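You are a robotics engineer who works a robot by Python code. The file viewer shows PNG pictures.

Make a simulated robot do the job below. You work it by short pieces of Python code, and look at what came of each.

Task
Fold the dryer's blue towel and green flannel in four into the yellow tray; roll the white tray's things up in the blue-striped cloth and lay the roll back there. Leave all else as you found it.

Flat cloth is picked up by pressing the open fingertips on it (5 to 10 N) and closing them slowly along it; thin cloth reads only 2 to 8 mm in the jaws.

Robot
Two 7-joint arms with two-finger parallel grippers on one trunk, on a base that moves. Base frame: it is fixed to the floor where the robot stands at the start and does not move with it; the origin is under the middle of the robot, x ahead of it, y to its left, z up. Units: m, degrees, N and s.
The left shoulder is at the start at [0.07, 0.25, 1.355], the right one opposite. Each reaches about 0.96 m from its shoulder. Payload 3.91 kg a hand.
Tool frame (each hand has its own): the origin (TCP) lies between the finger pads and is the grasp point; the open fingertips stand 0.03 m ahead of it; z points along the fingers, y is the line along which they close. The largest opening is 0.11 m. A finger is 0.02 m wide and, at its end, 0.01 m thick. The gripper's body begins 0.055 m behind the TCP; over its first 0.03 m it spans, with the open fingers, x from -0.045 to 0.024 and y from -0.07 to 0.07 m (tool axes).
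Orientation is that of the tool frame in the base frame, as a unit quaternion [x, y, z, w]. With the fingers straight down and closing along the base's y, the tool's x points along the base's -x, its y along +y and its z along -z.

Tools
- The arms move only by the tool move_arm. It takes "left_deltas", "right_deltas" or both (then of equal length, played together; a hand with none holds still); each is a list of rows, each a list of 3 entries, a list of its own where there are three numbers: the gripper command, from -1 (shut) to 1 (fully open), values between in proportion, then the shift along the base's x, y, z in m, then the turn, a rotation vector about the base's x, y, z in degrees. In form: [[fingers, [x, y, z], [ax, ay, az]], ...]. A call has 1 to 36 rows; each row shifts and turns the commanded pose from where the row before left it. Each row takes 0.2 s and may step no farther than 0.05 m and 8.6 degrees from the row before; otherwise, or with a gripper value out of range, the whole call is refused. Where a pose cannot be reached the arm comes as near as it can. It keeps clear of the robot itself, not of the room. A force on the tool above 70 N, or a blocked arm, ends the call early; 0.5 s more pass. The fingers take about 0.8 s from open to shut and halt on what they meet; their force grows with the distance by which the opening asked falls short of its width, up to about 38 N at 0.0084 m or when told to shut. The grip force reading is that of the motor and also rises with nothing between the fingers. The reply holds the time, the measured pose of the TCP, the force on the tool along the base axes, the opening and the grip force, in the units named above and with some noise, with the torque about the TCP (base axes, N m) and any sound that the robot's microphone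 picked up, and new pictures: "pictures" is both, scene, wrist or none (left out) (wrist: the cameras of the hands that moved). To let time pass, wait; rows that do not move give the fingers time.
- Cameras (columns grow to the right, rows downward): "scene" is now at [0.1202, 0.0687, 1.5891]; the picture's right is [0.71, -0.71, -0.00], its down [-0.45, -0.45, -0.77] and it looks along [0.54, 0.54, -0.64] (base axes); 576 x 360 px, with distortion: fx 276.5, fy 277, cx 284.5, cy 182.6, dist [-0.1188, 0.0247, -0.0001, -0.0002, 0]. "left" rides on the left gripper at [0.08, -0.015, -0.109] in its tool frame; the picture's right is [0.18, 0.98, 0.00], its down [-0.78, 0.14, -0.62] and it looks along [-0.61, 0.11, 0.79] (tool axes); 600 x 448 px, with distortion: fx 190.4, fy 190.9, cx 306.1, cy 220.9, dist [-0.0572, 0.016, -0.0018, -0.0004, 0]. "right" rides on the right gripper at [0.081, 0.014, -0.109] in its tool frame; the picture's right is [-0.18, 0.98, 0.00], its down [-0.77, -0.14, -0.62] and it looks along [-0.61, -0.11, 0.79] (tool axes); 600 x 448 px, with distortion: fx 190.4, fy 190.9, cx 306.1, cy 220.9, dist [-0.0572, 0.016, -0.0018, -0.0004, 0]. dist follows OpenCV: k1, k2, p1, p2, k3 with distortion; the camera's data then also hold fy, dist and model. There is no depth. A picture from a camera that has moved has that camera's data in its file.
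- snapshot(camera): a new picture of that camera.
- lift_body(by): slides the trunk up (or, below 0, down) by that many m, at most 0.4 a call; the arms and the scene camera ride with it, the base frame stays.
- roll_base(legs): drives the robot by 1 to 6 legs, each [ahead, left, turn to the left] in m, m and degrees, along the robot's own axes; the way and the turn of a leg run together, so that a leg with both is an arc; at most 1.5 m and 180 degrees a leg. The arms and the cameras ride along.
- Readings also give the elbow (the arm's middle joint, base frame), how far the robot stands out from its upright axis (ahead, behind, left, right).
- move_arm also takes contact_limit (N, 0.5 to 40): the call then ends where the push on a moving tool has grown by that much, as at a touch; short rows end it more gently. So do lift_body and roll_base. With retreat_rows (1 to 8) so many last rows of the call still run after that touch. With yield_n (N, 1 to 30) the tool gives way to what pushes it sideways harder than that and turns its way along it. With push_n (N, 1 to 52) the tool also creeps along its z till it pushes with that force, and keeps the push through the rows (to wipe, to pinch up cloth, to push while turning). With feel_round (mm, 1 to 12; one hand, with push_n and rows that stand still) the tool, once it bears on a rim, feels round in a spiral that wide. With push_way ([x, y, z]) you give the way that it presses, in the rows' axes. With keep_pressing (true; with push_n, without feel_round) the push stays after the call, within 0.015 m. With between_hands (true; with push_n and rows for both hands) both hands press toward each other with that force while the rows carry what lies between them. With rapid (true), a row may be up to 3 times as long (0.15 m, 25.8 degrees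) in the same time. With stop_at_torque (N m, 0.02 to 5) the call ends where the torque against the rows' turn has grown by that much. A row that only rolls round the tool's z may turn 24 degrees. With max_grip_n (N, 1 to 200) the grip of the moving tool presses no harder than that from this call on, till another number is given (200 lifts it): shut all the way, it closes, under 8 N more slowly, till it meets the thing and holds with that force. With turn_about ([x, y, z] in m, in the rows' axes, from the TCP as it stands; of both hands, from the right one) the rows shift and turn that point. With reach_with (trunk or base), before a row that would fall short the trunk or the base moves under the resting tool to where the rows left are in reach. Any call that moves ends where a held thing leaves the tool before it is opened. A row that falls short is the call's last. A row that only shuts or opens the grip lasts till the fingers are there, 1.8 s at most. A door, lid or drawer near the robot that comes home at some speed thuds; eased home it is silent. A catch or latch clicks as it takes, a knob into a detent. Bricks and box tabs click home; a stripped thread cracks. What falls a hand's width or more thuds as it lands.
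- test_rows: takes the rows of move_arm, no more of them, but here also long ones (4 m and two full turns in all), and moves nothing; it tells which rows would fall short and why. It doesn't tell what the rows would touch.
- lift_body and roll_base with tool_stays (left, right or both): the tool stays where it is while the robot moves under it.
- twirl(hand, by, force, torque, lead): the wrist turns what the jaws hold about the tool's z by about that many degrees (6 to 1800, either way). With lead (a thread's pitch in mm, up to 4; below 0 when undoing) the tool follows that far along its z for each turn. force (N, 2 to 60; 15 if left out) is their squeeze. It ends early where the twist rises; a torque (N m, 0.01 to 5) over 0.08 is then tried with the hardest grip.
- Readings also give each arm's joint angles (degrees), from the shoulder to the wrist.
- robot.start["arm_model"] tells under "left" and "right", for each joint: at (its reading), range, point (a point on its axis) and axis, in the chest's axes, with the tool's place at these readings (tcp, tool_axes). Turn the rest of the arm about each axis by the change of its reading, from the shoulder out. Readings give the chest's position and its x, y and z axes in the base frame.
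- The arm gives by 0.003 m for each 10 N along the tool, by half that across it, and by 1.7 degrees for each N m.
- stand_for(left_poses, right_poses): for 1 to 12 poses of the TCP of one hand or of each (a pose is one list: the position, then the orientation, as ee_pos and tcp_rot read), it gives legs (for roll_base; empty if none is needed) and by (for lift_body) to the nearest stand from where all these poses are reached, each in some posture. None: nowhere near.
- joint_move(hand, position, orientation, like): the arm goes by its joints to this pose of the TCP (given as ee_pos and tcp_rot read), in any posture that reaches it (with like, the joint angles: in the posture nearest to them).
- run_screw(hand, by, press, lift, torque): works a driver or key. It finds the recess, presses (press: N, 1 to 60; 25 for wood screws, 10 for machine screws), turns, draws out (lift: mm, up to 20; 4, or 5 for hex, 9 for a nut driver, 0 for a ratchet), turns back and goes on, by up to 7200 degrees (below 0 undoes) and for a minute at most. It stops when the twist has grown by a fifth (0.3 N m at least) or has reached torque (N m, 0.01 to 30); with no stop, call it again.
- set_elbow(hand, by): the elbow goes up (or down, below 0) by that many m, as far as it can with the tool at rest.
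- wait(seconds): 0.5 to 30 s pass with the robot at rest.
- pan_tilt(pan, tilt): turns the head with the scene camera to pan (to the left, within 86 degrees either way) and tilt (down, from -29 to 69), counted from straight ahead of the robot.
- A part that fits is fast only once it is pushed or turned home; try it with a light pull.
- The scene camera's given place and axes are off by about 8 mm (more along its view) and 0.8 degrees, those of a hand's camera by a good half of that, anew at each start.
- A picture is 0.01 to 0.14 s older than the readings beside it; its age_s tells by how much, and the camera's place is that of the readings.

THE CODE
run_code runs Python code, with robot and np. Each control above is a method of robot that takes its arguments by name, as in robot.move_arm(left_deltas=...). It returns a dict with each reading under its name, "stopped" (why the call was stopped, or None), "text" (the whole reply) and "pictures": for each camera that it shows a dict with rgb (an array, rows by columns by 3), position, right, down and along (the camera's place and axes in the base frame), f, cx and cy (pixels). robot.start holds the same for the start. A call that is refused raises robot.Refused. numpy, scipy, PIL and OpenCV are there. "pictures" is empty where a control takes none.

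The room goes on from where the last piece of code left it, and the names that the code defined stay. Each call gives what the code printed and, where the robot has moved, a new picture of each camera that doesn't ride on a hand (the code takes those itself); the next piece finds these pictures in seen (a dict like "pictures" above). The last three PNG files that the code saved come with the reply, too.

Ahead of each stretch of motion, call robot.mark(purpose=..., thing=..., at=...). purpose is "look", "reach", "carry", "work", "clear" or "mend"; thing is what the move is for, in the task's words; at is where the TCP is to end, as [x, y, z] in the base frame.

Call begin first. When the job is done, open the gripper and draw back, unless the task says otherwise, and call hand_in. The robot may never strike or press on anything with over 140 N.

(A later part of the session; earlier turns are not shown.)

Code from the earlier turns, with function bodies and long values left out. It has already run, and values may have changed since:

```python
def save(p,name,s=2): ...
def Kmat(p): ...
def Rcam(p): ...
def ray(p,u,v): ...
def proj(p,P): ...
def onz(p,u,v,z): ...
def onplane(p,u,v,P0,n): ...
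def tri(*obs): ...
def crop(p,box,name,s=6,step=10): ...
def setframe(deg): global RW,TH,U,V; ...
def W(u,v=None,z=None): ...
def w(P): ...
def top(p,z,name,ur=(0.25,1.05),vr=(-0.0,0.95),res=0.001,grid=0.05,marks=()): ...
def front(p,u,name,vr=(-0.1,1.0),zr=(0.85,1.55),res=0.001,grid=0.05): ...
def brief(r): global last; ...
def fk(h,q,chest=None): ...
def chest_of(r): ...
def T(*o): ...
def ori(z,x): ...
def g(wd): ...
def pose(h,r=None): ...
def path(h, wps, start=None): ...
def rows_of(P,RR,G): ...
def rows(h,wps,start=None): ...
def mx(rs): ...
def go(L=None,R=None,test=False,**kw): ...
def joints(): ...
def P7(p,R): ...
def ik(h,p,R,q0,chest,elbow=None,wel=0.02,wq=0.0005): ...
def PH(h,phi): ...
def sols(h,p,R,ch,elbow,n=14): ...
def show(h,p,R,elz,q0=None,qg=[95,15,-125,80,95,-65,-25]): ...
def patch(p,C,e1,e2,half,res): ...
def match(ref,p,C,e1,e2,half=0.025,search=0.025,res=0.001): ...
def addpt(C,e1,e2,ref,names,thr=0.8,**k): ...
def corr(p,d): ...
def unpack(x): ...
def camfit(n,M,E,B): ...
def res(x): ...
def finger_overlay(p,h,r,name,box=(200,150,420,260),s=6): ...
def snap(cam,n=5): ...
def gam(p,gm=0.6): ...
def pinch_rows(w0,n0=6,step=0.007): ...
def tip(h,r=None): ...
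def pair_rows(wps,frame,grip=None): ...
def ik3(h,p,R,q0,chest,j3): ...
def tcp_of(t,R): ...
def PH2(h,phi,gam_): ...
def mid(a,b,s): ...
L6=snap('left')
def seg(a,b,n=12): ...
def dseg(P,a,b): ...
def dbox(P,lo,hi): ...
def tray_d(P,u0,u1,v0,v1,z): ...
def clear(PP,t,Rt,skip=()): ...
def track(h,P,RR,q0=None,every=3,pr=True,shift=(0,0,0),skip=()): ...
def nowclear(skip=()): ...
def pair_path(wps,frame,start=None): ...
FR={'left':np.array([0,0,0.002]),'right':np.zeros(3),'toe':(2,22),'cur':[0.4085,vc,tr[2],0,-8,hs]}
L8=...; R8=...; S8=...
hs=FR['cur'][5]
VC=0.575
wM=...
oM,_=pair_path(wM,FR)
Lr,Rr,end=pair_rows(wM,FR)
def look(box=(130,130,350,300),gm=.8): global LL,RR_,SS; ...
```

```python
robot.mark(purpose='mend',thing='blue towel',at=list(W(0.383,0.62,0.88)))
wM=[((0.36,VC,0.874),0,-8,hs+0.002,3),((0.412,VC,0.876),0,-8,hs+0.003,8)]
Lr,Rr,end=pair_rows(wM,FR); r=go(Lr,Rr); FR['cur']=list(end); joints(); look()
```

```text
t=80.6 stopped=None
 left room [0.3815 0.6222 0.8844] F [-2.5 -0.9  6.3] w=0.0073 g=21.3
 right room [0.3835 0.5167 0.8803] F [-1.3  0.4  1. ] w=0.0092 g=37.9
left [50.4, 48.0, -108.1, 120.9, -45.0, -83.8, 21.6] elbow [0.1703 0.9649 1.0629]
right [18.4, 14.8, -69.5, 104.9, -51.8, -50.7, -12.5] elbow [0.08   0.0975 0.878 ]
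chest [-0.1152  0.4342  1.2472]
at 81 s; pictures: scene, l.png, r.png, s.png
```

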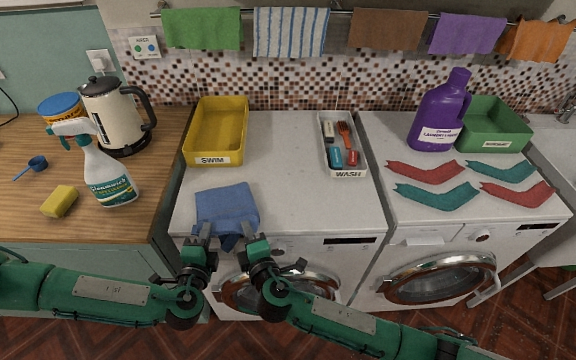

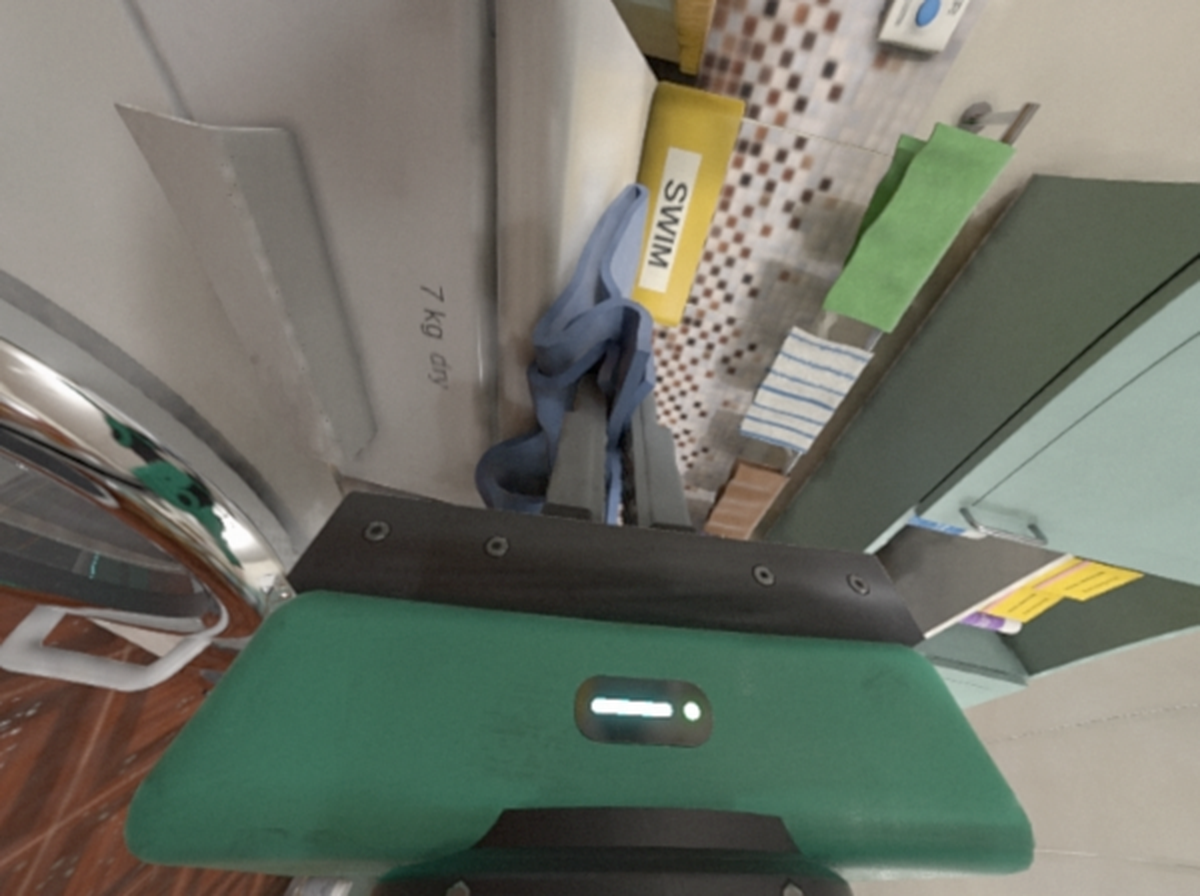

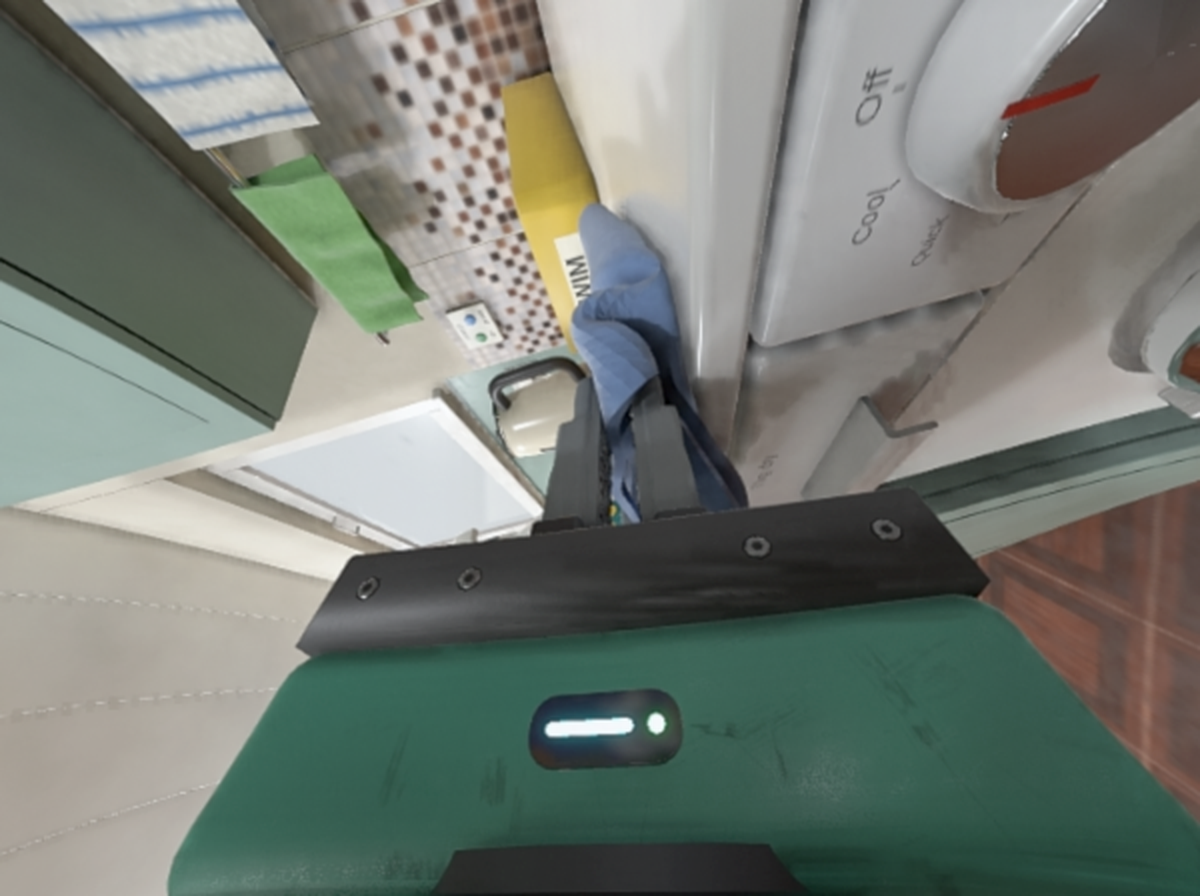

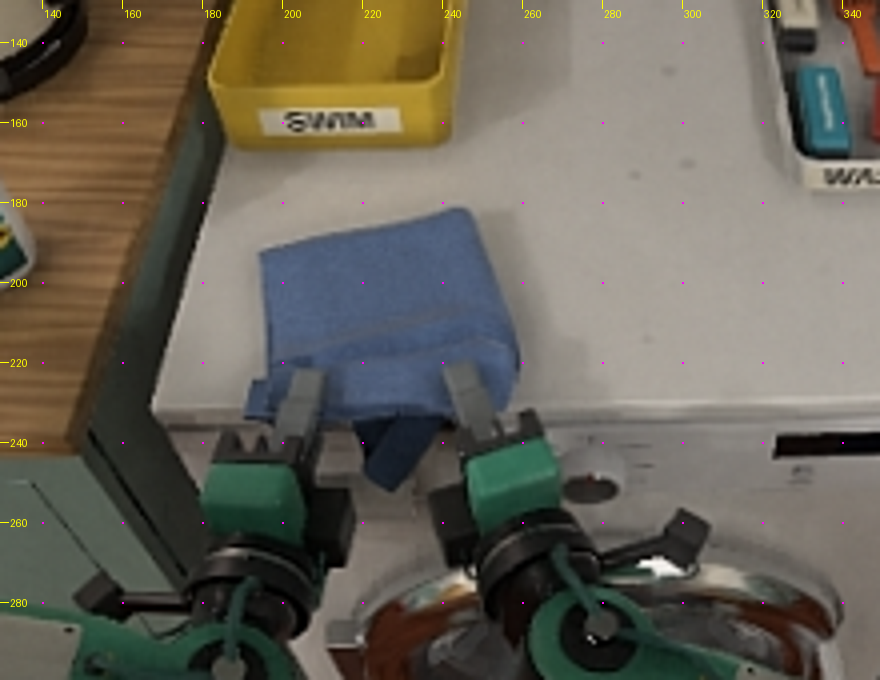

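```python
robot.mark(purpose='mend',thing='blue towel',at=list(W(0.31,0.62,0.885)))
wM=[((0.39,VC,0.884),0,-8,hs+0.003,2),((0.338,VC,0.878),0,-8,hs+0.003,6)]
Lr,Rr,end=pair_rows(wM,FR); r=go(Lr,Rr); FR['cur']=list(end); look()
print(w(onz(SS,202,193,0.865)),w(onz(SS,256,191,0.865)))
```

```text
t=82.9 stopped=None
 left room [0.3092 0.6239 0.882 ] F [ 0.9 -1.4  0.1] w=0.0076 g=21.8
 right room [0.3113 0.5171 0.8813] F [-0.3  1.1 -0.7] w=0.0092 g=37.8
[0.5319 0.6599 0.865 ] [0.5395 0.5034 0.865 ]
at 83 s; pictures: scene, l.png, r.png, s.png
```

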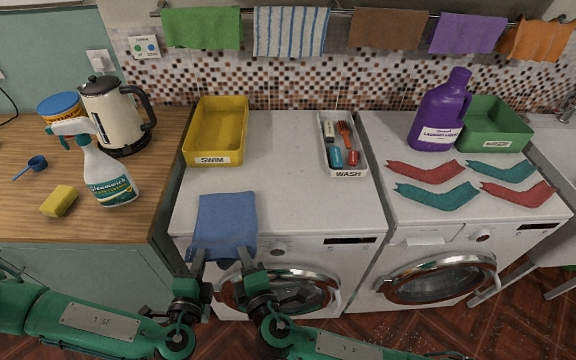

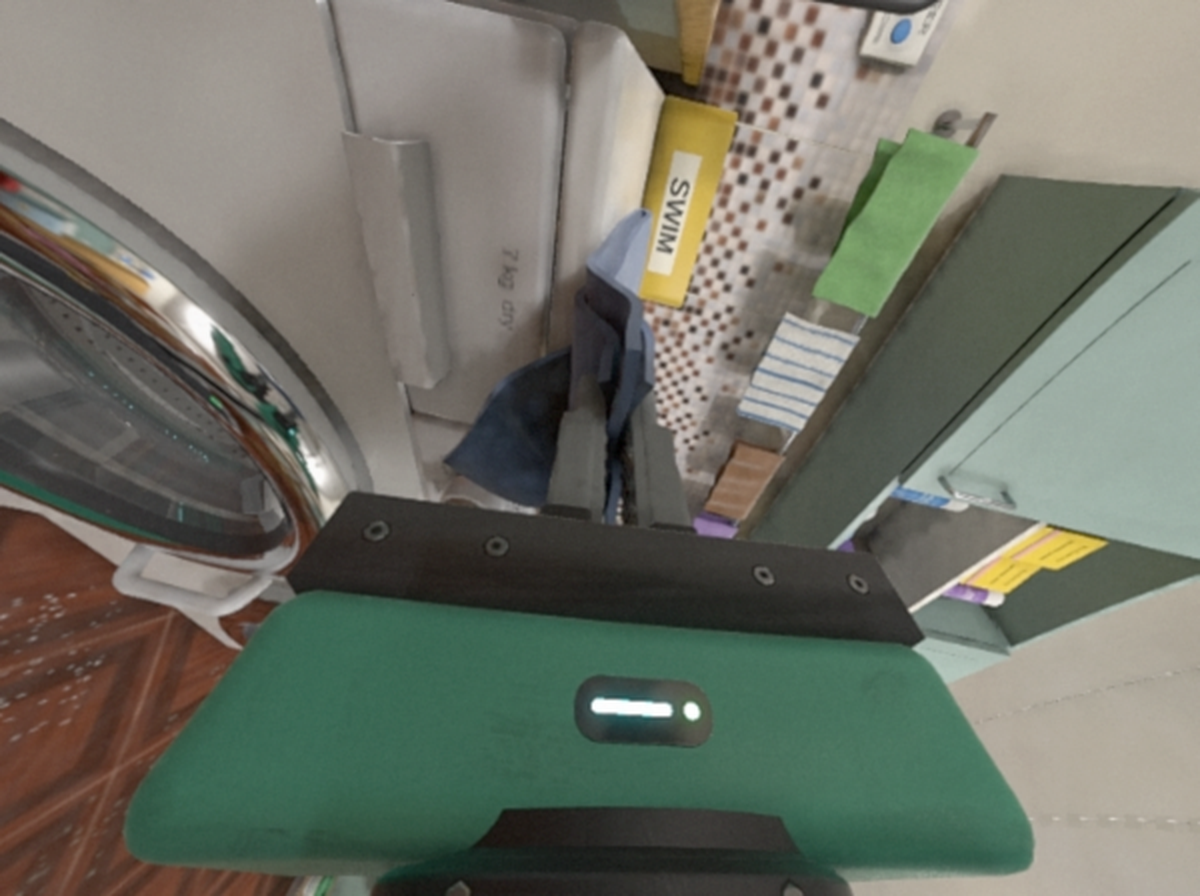

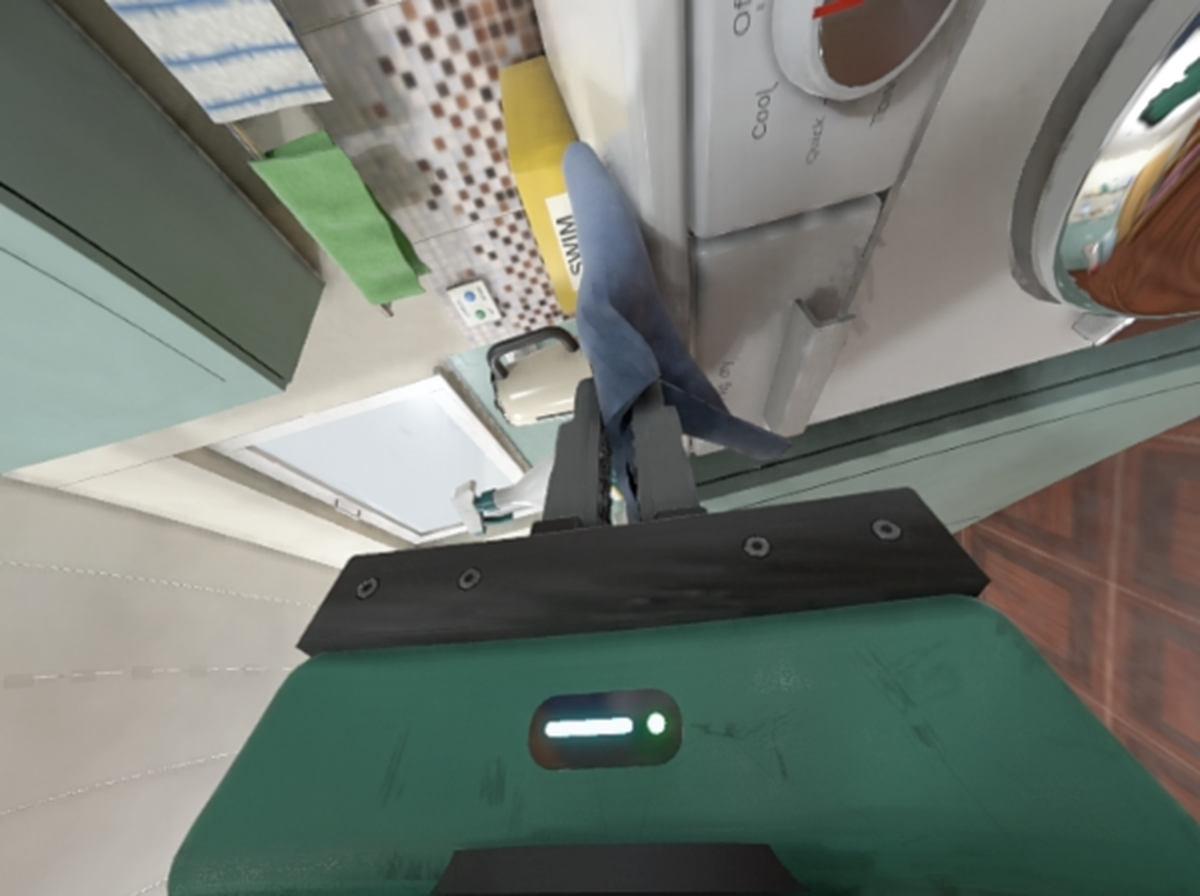

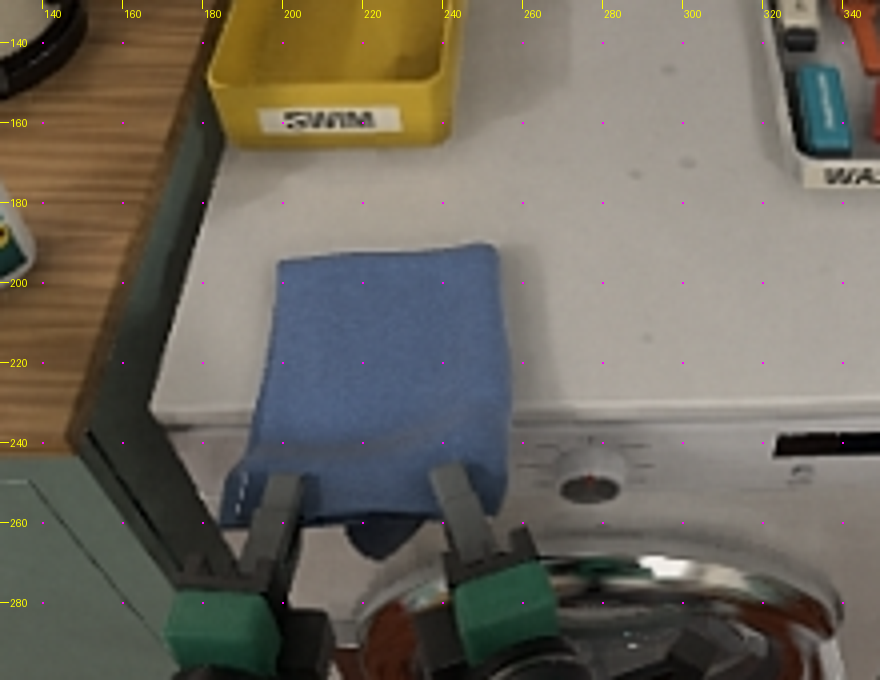

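```python
Rp=PH2('left',-72,0); Rc=pose('left')[1]
wl=[(tcp_of((0.336,0.622,0.880),Rc),Rc,g(0.035),2),(tcp_of((0.295,0.625,0.885),Rc),Rc,g(0.04),4),(tcp_of((0.34,0.625,0.95),PH2('left',-28,1)),PH2('left',-28,1),g(0.025),5),(tcp_of((0.45,0.608,0.935),PH2('left',-58,0)),PH2('left',-58,0),g(0.0),5),(tcp_of((0.49,0.602,0.888),Rp),Rp,-1,4)]
PL=path('left',wl); track('left',*PL[:2],every=5); go(rows_of(*PL),test=True)
robot.mark(purpose='mend',thing='blue towel',at=list(W(tcp_of((0.49,0.602,0.865),Rp))))
r=go(rows_of(*PL)); joints()
r=go(rows('left',[(tcp_of((0.49,0.602,0.86),Rp),Rp,-1,7)]),contact_limit=3.5); print(tip('left')); look()
```

```text
left 5 [  43   50 -115  130  -56  -95   19] 0.000 el [0.14 0.98 1.04] [(0.197, 'body', 'dryer'), (0.199, 'cam', 'counter')]
left 10 [  54   54 -106  144  -25  -92    9] 0.000 el [0.15 0.99 1.1 ] [(0.191, 'cam', 'counter'), (0.199, 'body', 'dryer')]
left 15 [ 70  49 -91 128  31 -80  -5] 0.000 el [0.21 0.97 1.15] [(0.141, 'body', 'dryer'), (0.145, 'cam', 'counter')]
left 20 [ 72  41 -89 106  57 -76 -21] 0.000 el [0.25 0.93 1.15] [(0.098, 'body', 'dryer'), (0.112, 'fore', 'spray')]
  worst (0.098, 'body', 'dryer')
[(np.float64(0.029), np.float64(6.0), 20)]
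every row is in reach
t=87.5 stopped=None
 left room [0.4804 0.6019 0.9164] F [ 0.3  0.1 -0.2] w=0.0000 g=29.2
 right room [0.3112 0.5167 0.8815] F [-0.2 -0.5 -0.7] w=0.0092 g=38.0
left [70.9, 41.3, -88.3, 106.4, 56.1, -76.7, -20.7] elbow [0.253  0.9294 1.1461]
right [11.9, 16.1, -73.3, 111.5, -58.2, -55.6, -13.4] elbow [0.036  0.09   0.8679]
chest [-0.1134  0.4341  1.2472]
t=89.5 stopped=stopped in row 7 (left hand): the force on the tool changed by as much as was asked; the commanded pose now lies on the row's line, as far along as the tool got
 left room [0.4804 0.6018 0.8953] F [0.5 0.7 2.4] w=0.0000 g=29.4
 right room [0.3115 0.5167 0.8814] F [-0.1 -0.4 -0.7] w=0.0092 g=37.9
[0.4897 0.6017 0.8668]
at 90 s; pictures: scene, l.png, r.png, s.png
```

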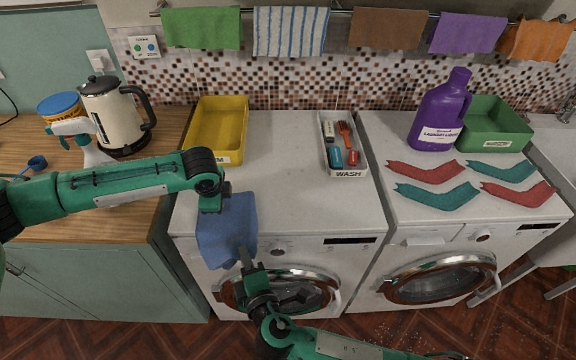

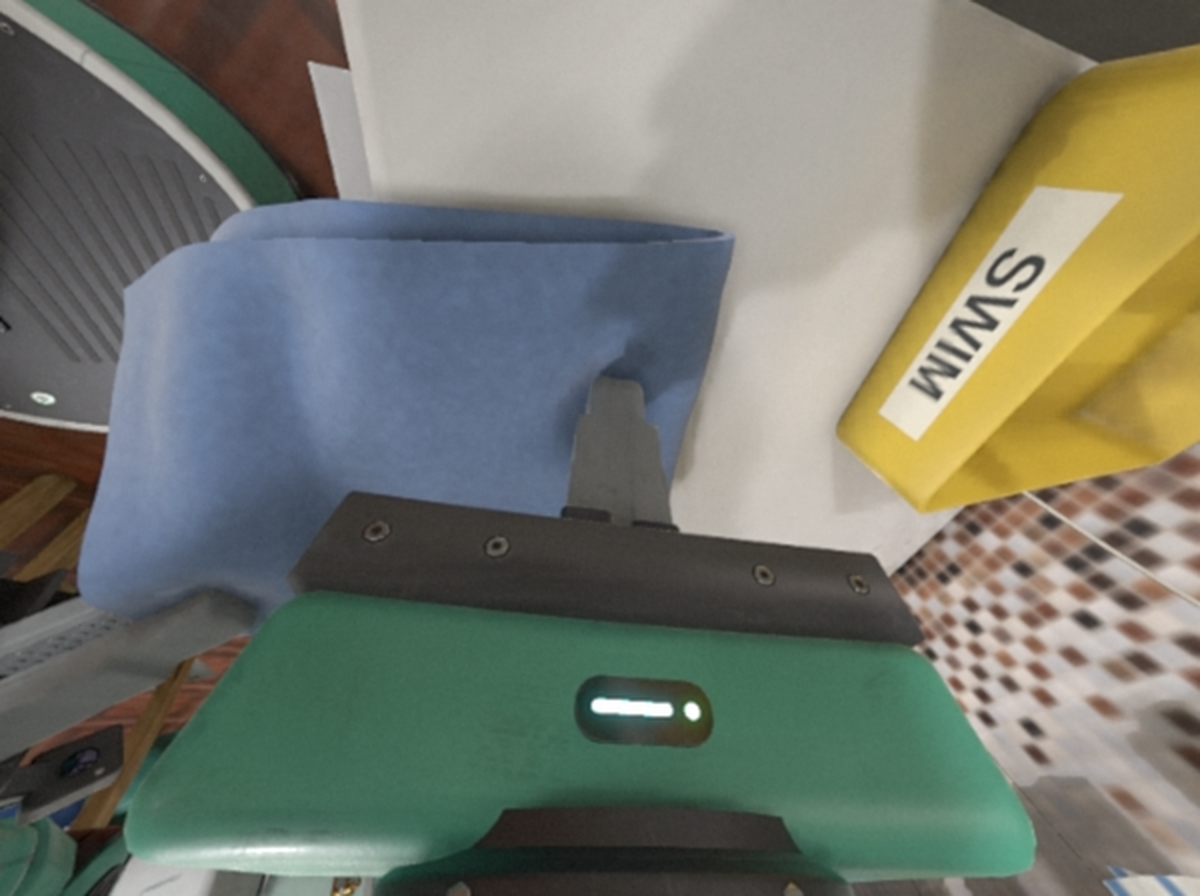

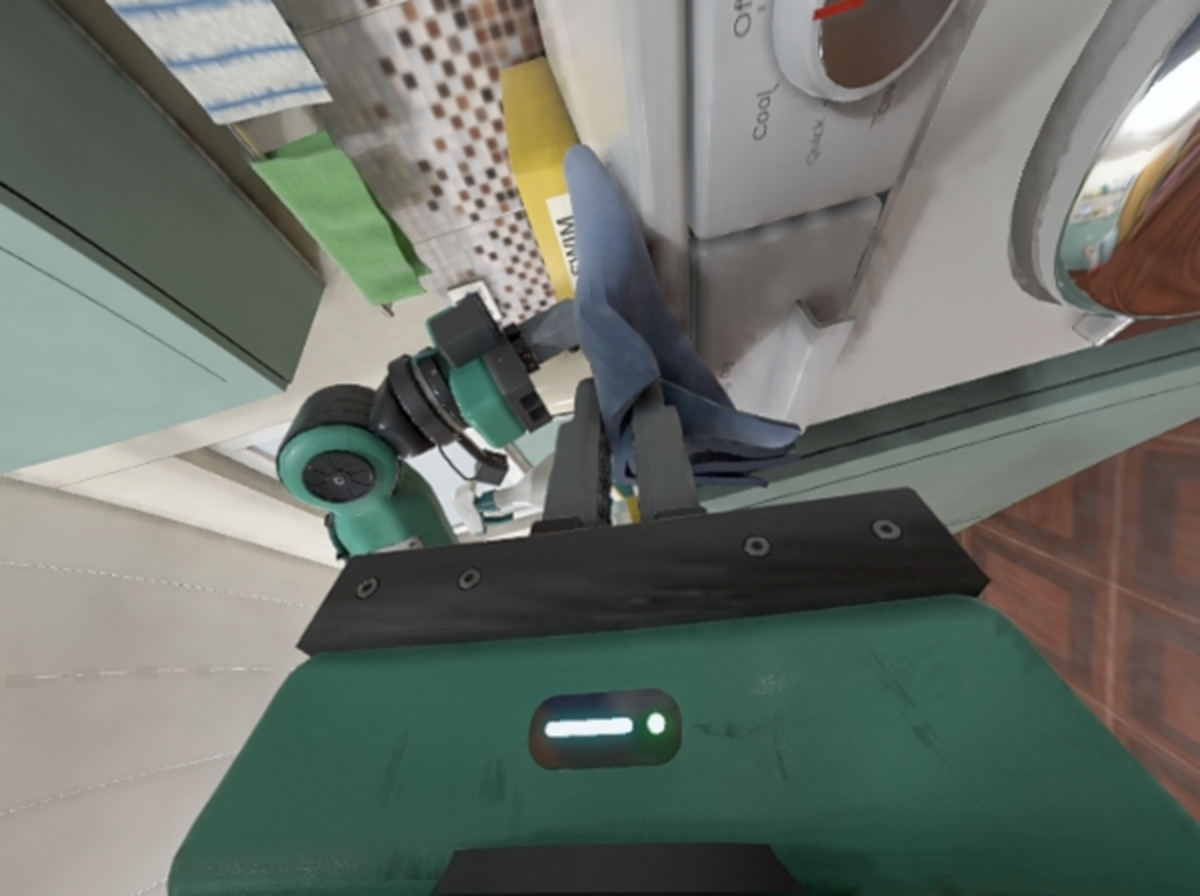

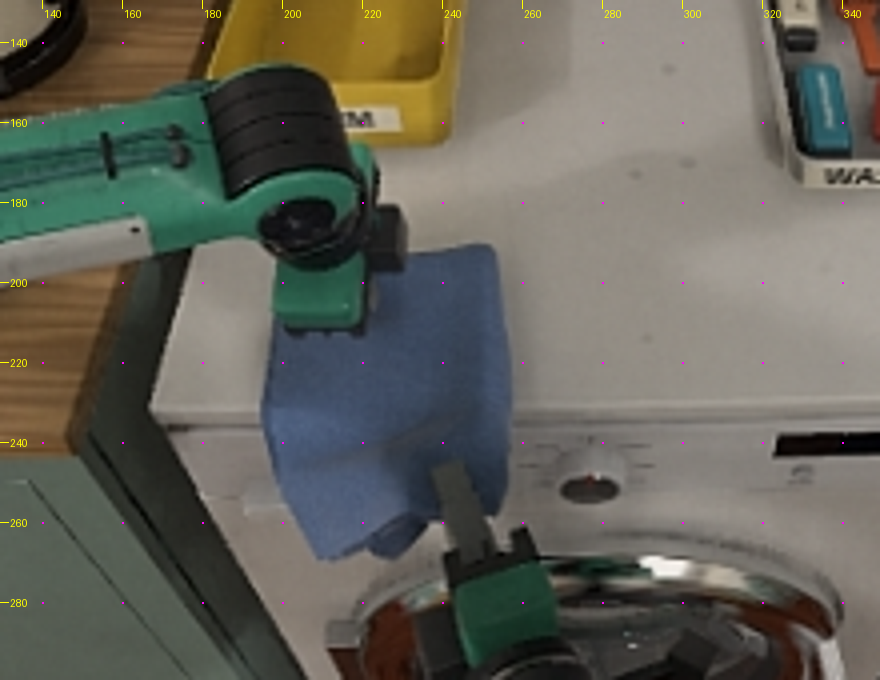

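```python
pl,Rl=pose('left'); pr_,Rr_=pose('right')
robot.mark(purpose='mend',thing='blue towel',at=list(W(pl+[0.075,0,0])))
wl=[(pl+[0.002,0,-0.001],None,None,1),(pl+[0.077,0.0,-0.001],None,None,10)]
wr=[(pr_+[0.0,0,-0.001],None,None,1),(pr_+[0.072,0.0,-0.004],None,None,10)]
r=go(rows('left',wl),rows('right',wr)); look()
```

```text
t=92.3 stopped=None
 left room [0.5566 0.6014 0.8952] F [-0.4 -0.1  3.1] w=0.0000 g=29.5
 right room [0.3835 0.517  0.8776] F [-0.3 -0.5 -0.6] w=0.0092 g=38.1
at 92 s; pictures: scene, l.png, r.png, s.png
```

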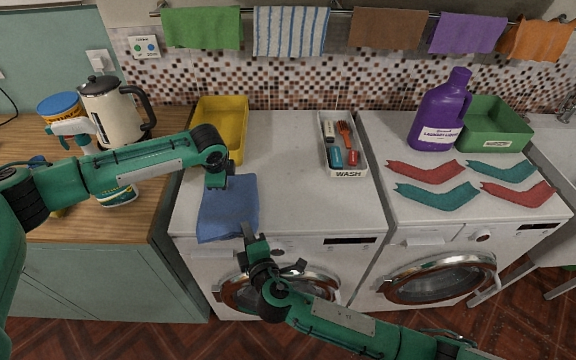

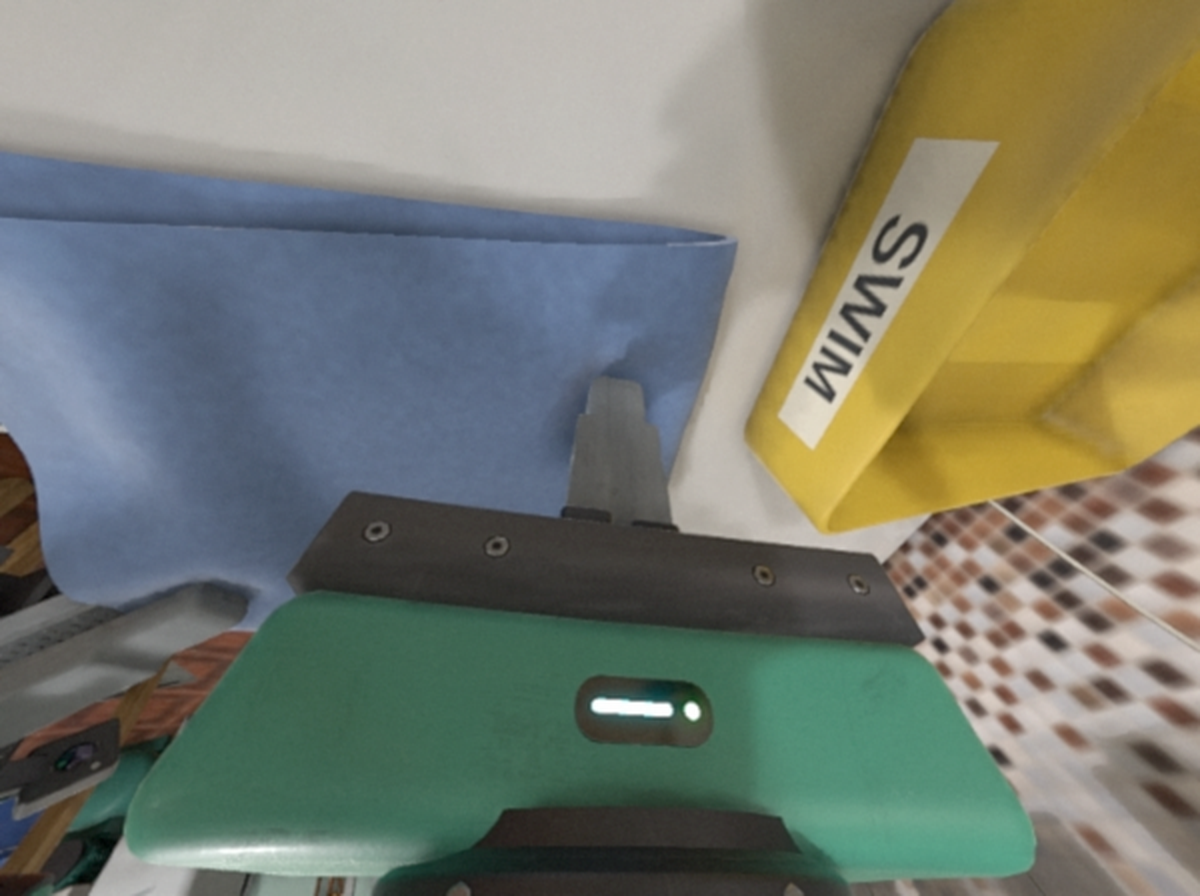

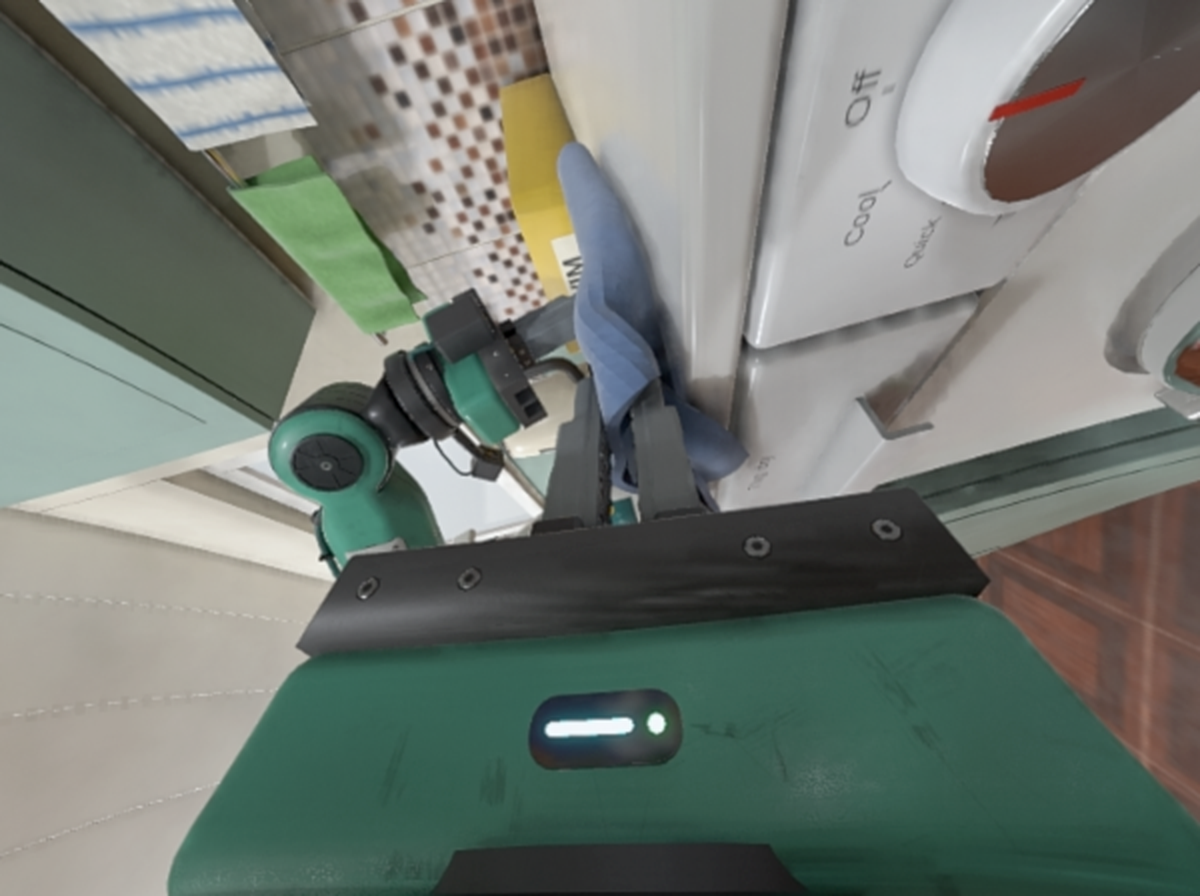

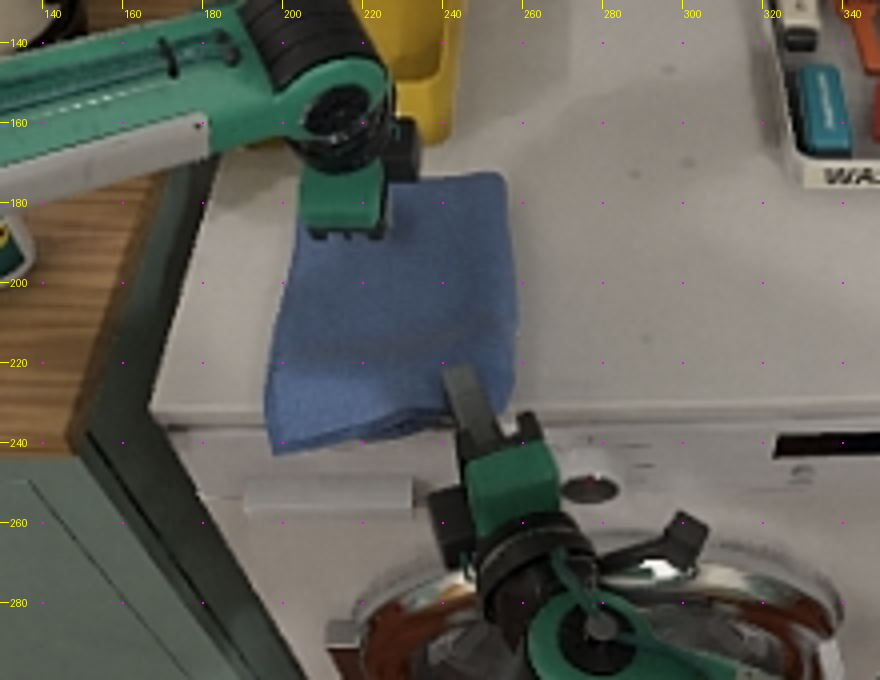

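```python
print('handle top',w(onplane(SS,212,248,W(0.413,0,0),U)),T((SS,232,256.5),(RR_,467,213)))
Rg=PH2('left',-3,2); pl,Rl=pose('left')
wl=[(pl+[-0.01,0,0.035],Rl,g(0.01),3),(tcp_of((0.43,0.615,0.945),PH2('left',-45,1)),PH2('left',-45,1),g(0.06),6),(tcp_of((0.35,0.625,0.905),PH2('left',-18,2)),PH2('left',-18,2),g(0.09),6),(tcp_of((0.355,0.627,0.855),Rg),Rg,g(0.095),5)]
PL=path('left',wl); track('left',*PL[:2],every=5); go(rows_of(*PL),test=True)
robot.mark(purpose='mend',thing='blue towel',at=list(W(0.38,0.625,0.86)))
r=go(rows_of(*PL)); joints(); look()
```

```text
handle top [0.413  0.6314 0.7587] (array([0.3838, 0.572 , 0.7404]), [0.0107, 0.0107])
left 5 [ 73  42 -87 106  50 -74 -21] 0.000 el [0.25 0.93 1.15] [(0.108, 'fore', 'spray'), (0.114, 'body', 'dryer')]
left 10 [ 63  53 -92 134  12 -81   0] 0.000 el [0.19 0.98 1.13] [(0.143, 'cam', 'counter'), (0.144, 'body', 'dryer')]
left 15 [  47   53 -105  135  -36  -86   13] 0.000 el [0.14 0.99 1.07] [(0.154, 'cam', 'counter'), (0.158, 'body', 'dryer')]
left 20 [  41   48 -109  119  -59  -89   24] 0.000 el [0.14 0.97 1.03] [(0.139, 'body', 'dryer'), (0.149, 'cam', 'counter')]
  worst (0.078, 'body', 'yellow')
[(np.float64(0.0299), np.float64(4.56), 20)]
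every row is in reach
t=96.8 stopped=None
 left room [0.3257 0.6284 0.8549] F [ 0.8 -0.1  0.1] w=0.0961 g=0.0
 right room [0.3833 0.5169 0.8775] F [-0.6 -0.6 -0.6] w=0.0092 g=38.3
left [42.3, 47.7, -110.5, 119.4, -58.3, -90.2, 24.1] elbow [0.1423 0.9645 1.032 ]
right [17.7, 14.6, -69.0, 104.9, -52.2, -50.3, -12.8] elbow [0.0762 0.0987 0.875 ]
chest [-0.1145  0.4345  1.246 ]
at 97 s; pictures: scene, l.png, r.png, s.png
```

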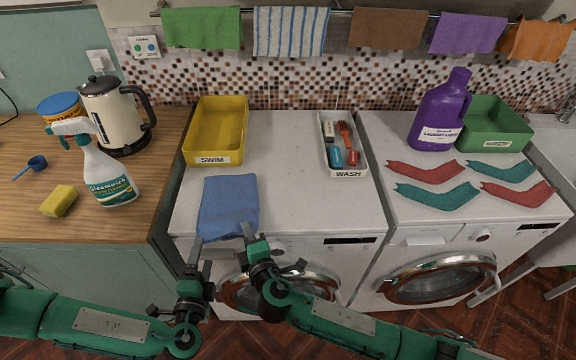

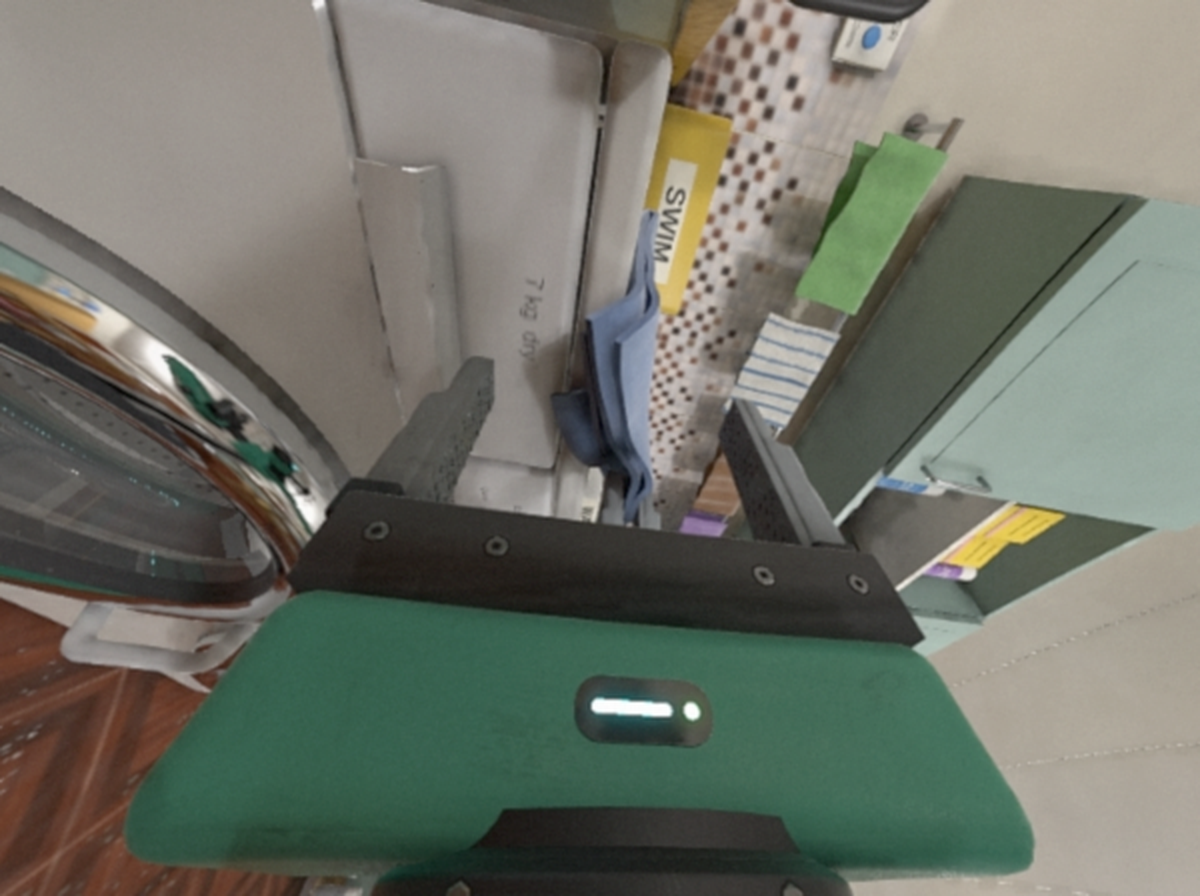

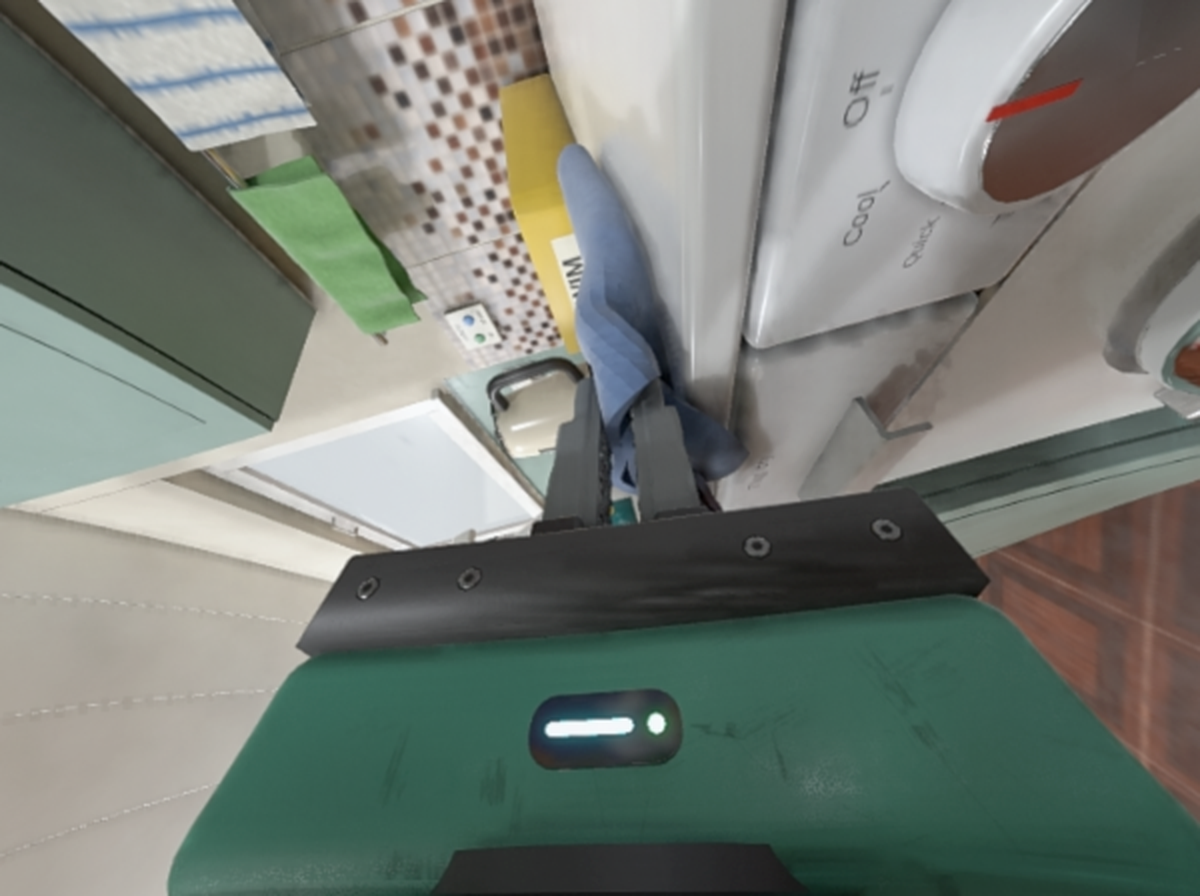

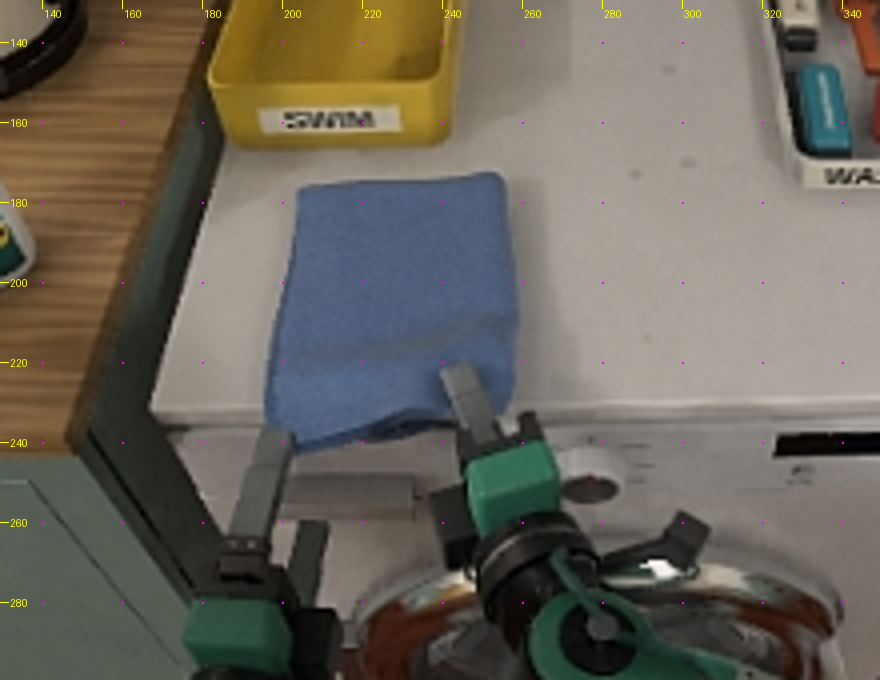

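```python
LL=snap('left',12); RR_=snap('right',12)
crop(gam(LL,.6),(255,95,355,270),'a.png',7); crop(gam(RR_,.6),(290,150,400,265),'b.png',8); crop(gam(L6,.6),(255,60,365,250),'c.png',6)
print('curl corner',T((LL,276.5,197),(RR_,373,227)))
print('top corner',T((LL,309,172),(SS,198,241)))
```

```text
curl corner (array([0.3965, 0.594 , 0.8193]), [0.0041, 0.0041])
top corner (array([0.3787, 0.6422, 0.8533]), [0.0028, 0.0028])
at 97 s; pictures: a.png, b.png, c.png
```

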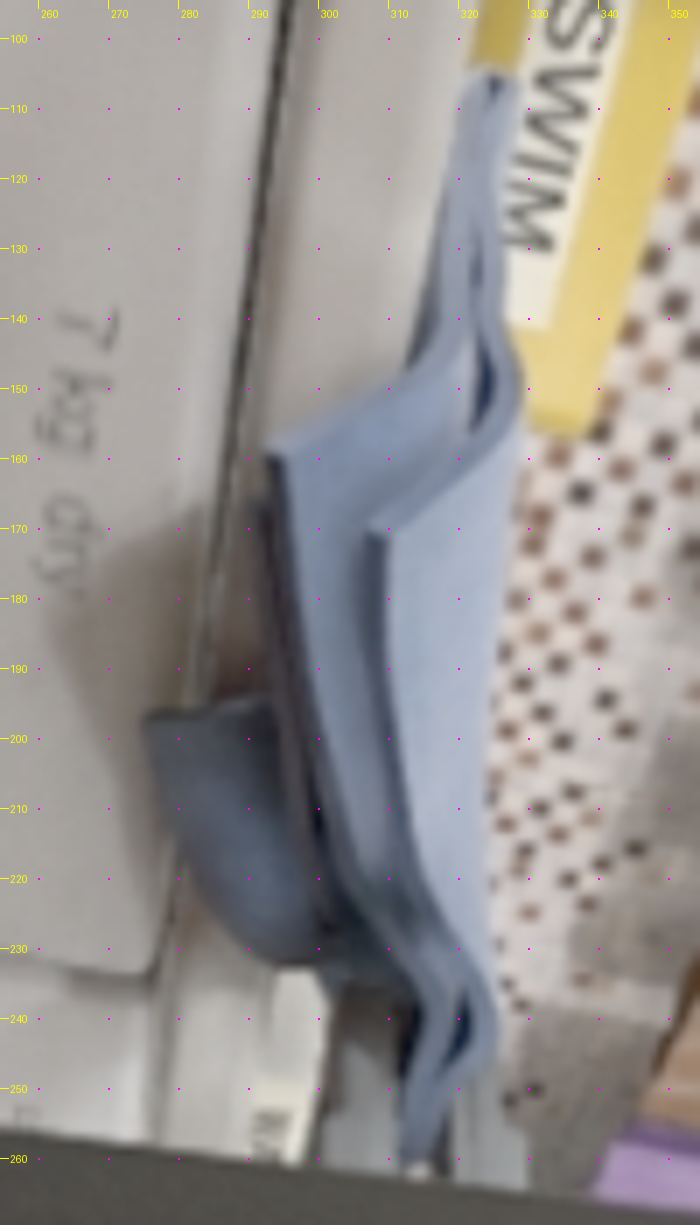

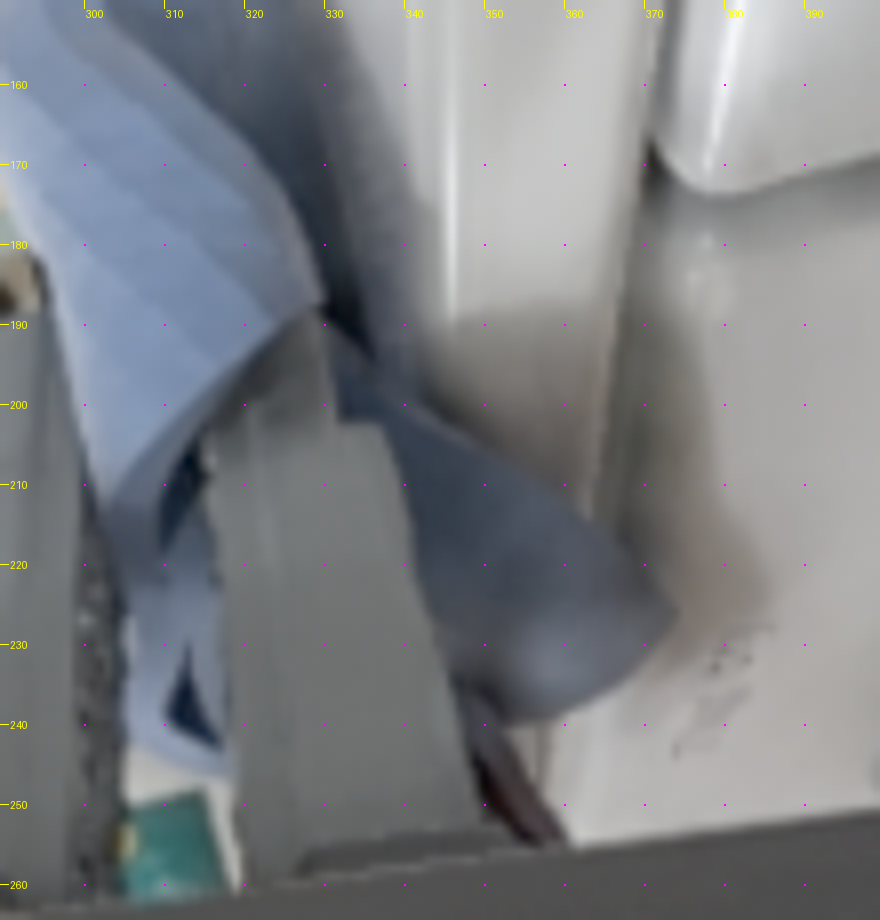

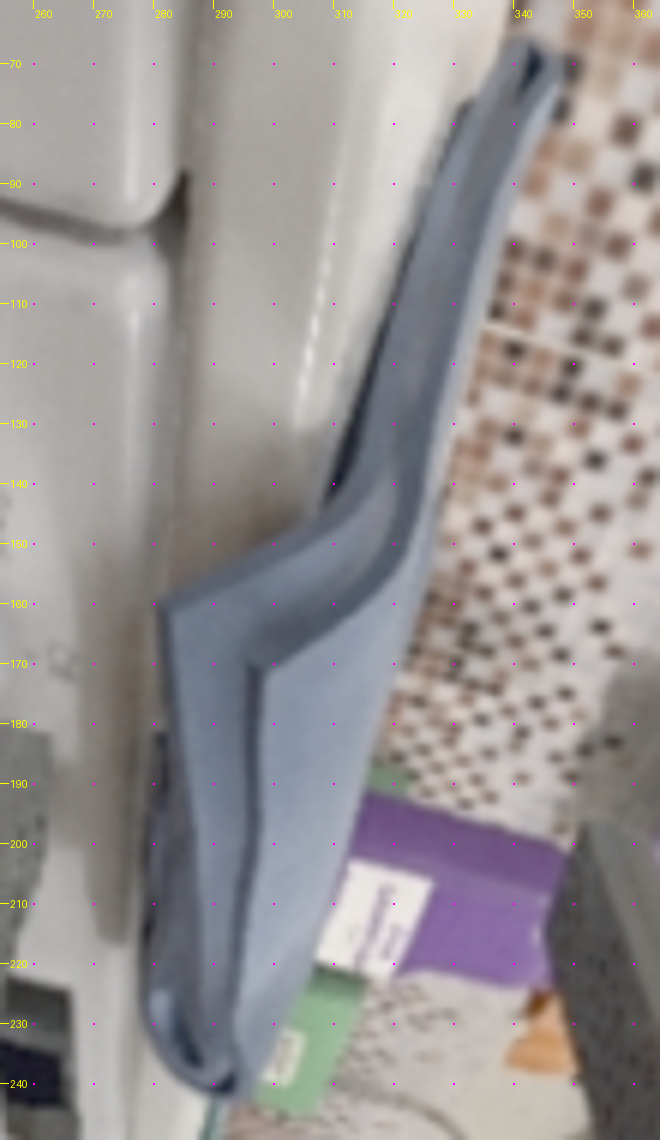

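```python
Rg=PH2('left',-3,13)
print(tip('right'))
wl=[(tcp_of((0.372,0.598,0.852),Rg),Rg,g(0.095),5),(tcp_of((0.407,0.592,0.852),Rg),Rg,g(0.095),6)]
PL=path('left',wl); go(rows_of(*PL),test=True)
r=go(rows_of(*PL),contact_limit=4); print(tip('left')); look()
```

```text
[0.4108 0.5281 0.8736]
[(np.float64(0.007), np.float64(2.26), 11)]
every row is in reach
t=99.8 stopped=None
 left room [0.3777 0.5989 0.8535] F [ 0.7 -0.1  0.2] w=0.0961 g=0.0
 right room [0.3834 0.5168 0.8774] F [-0.6 -0.6 -0.5] w=0.0092 g=37.7
[0.4069 0.5922 0.852 ]
at 100 s; pictures: scene, l.png, r.png, s.png
```

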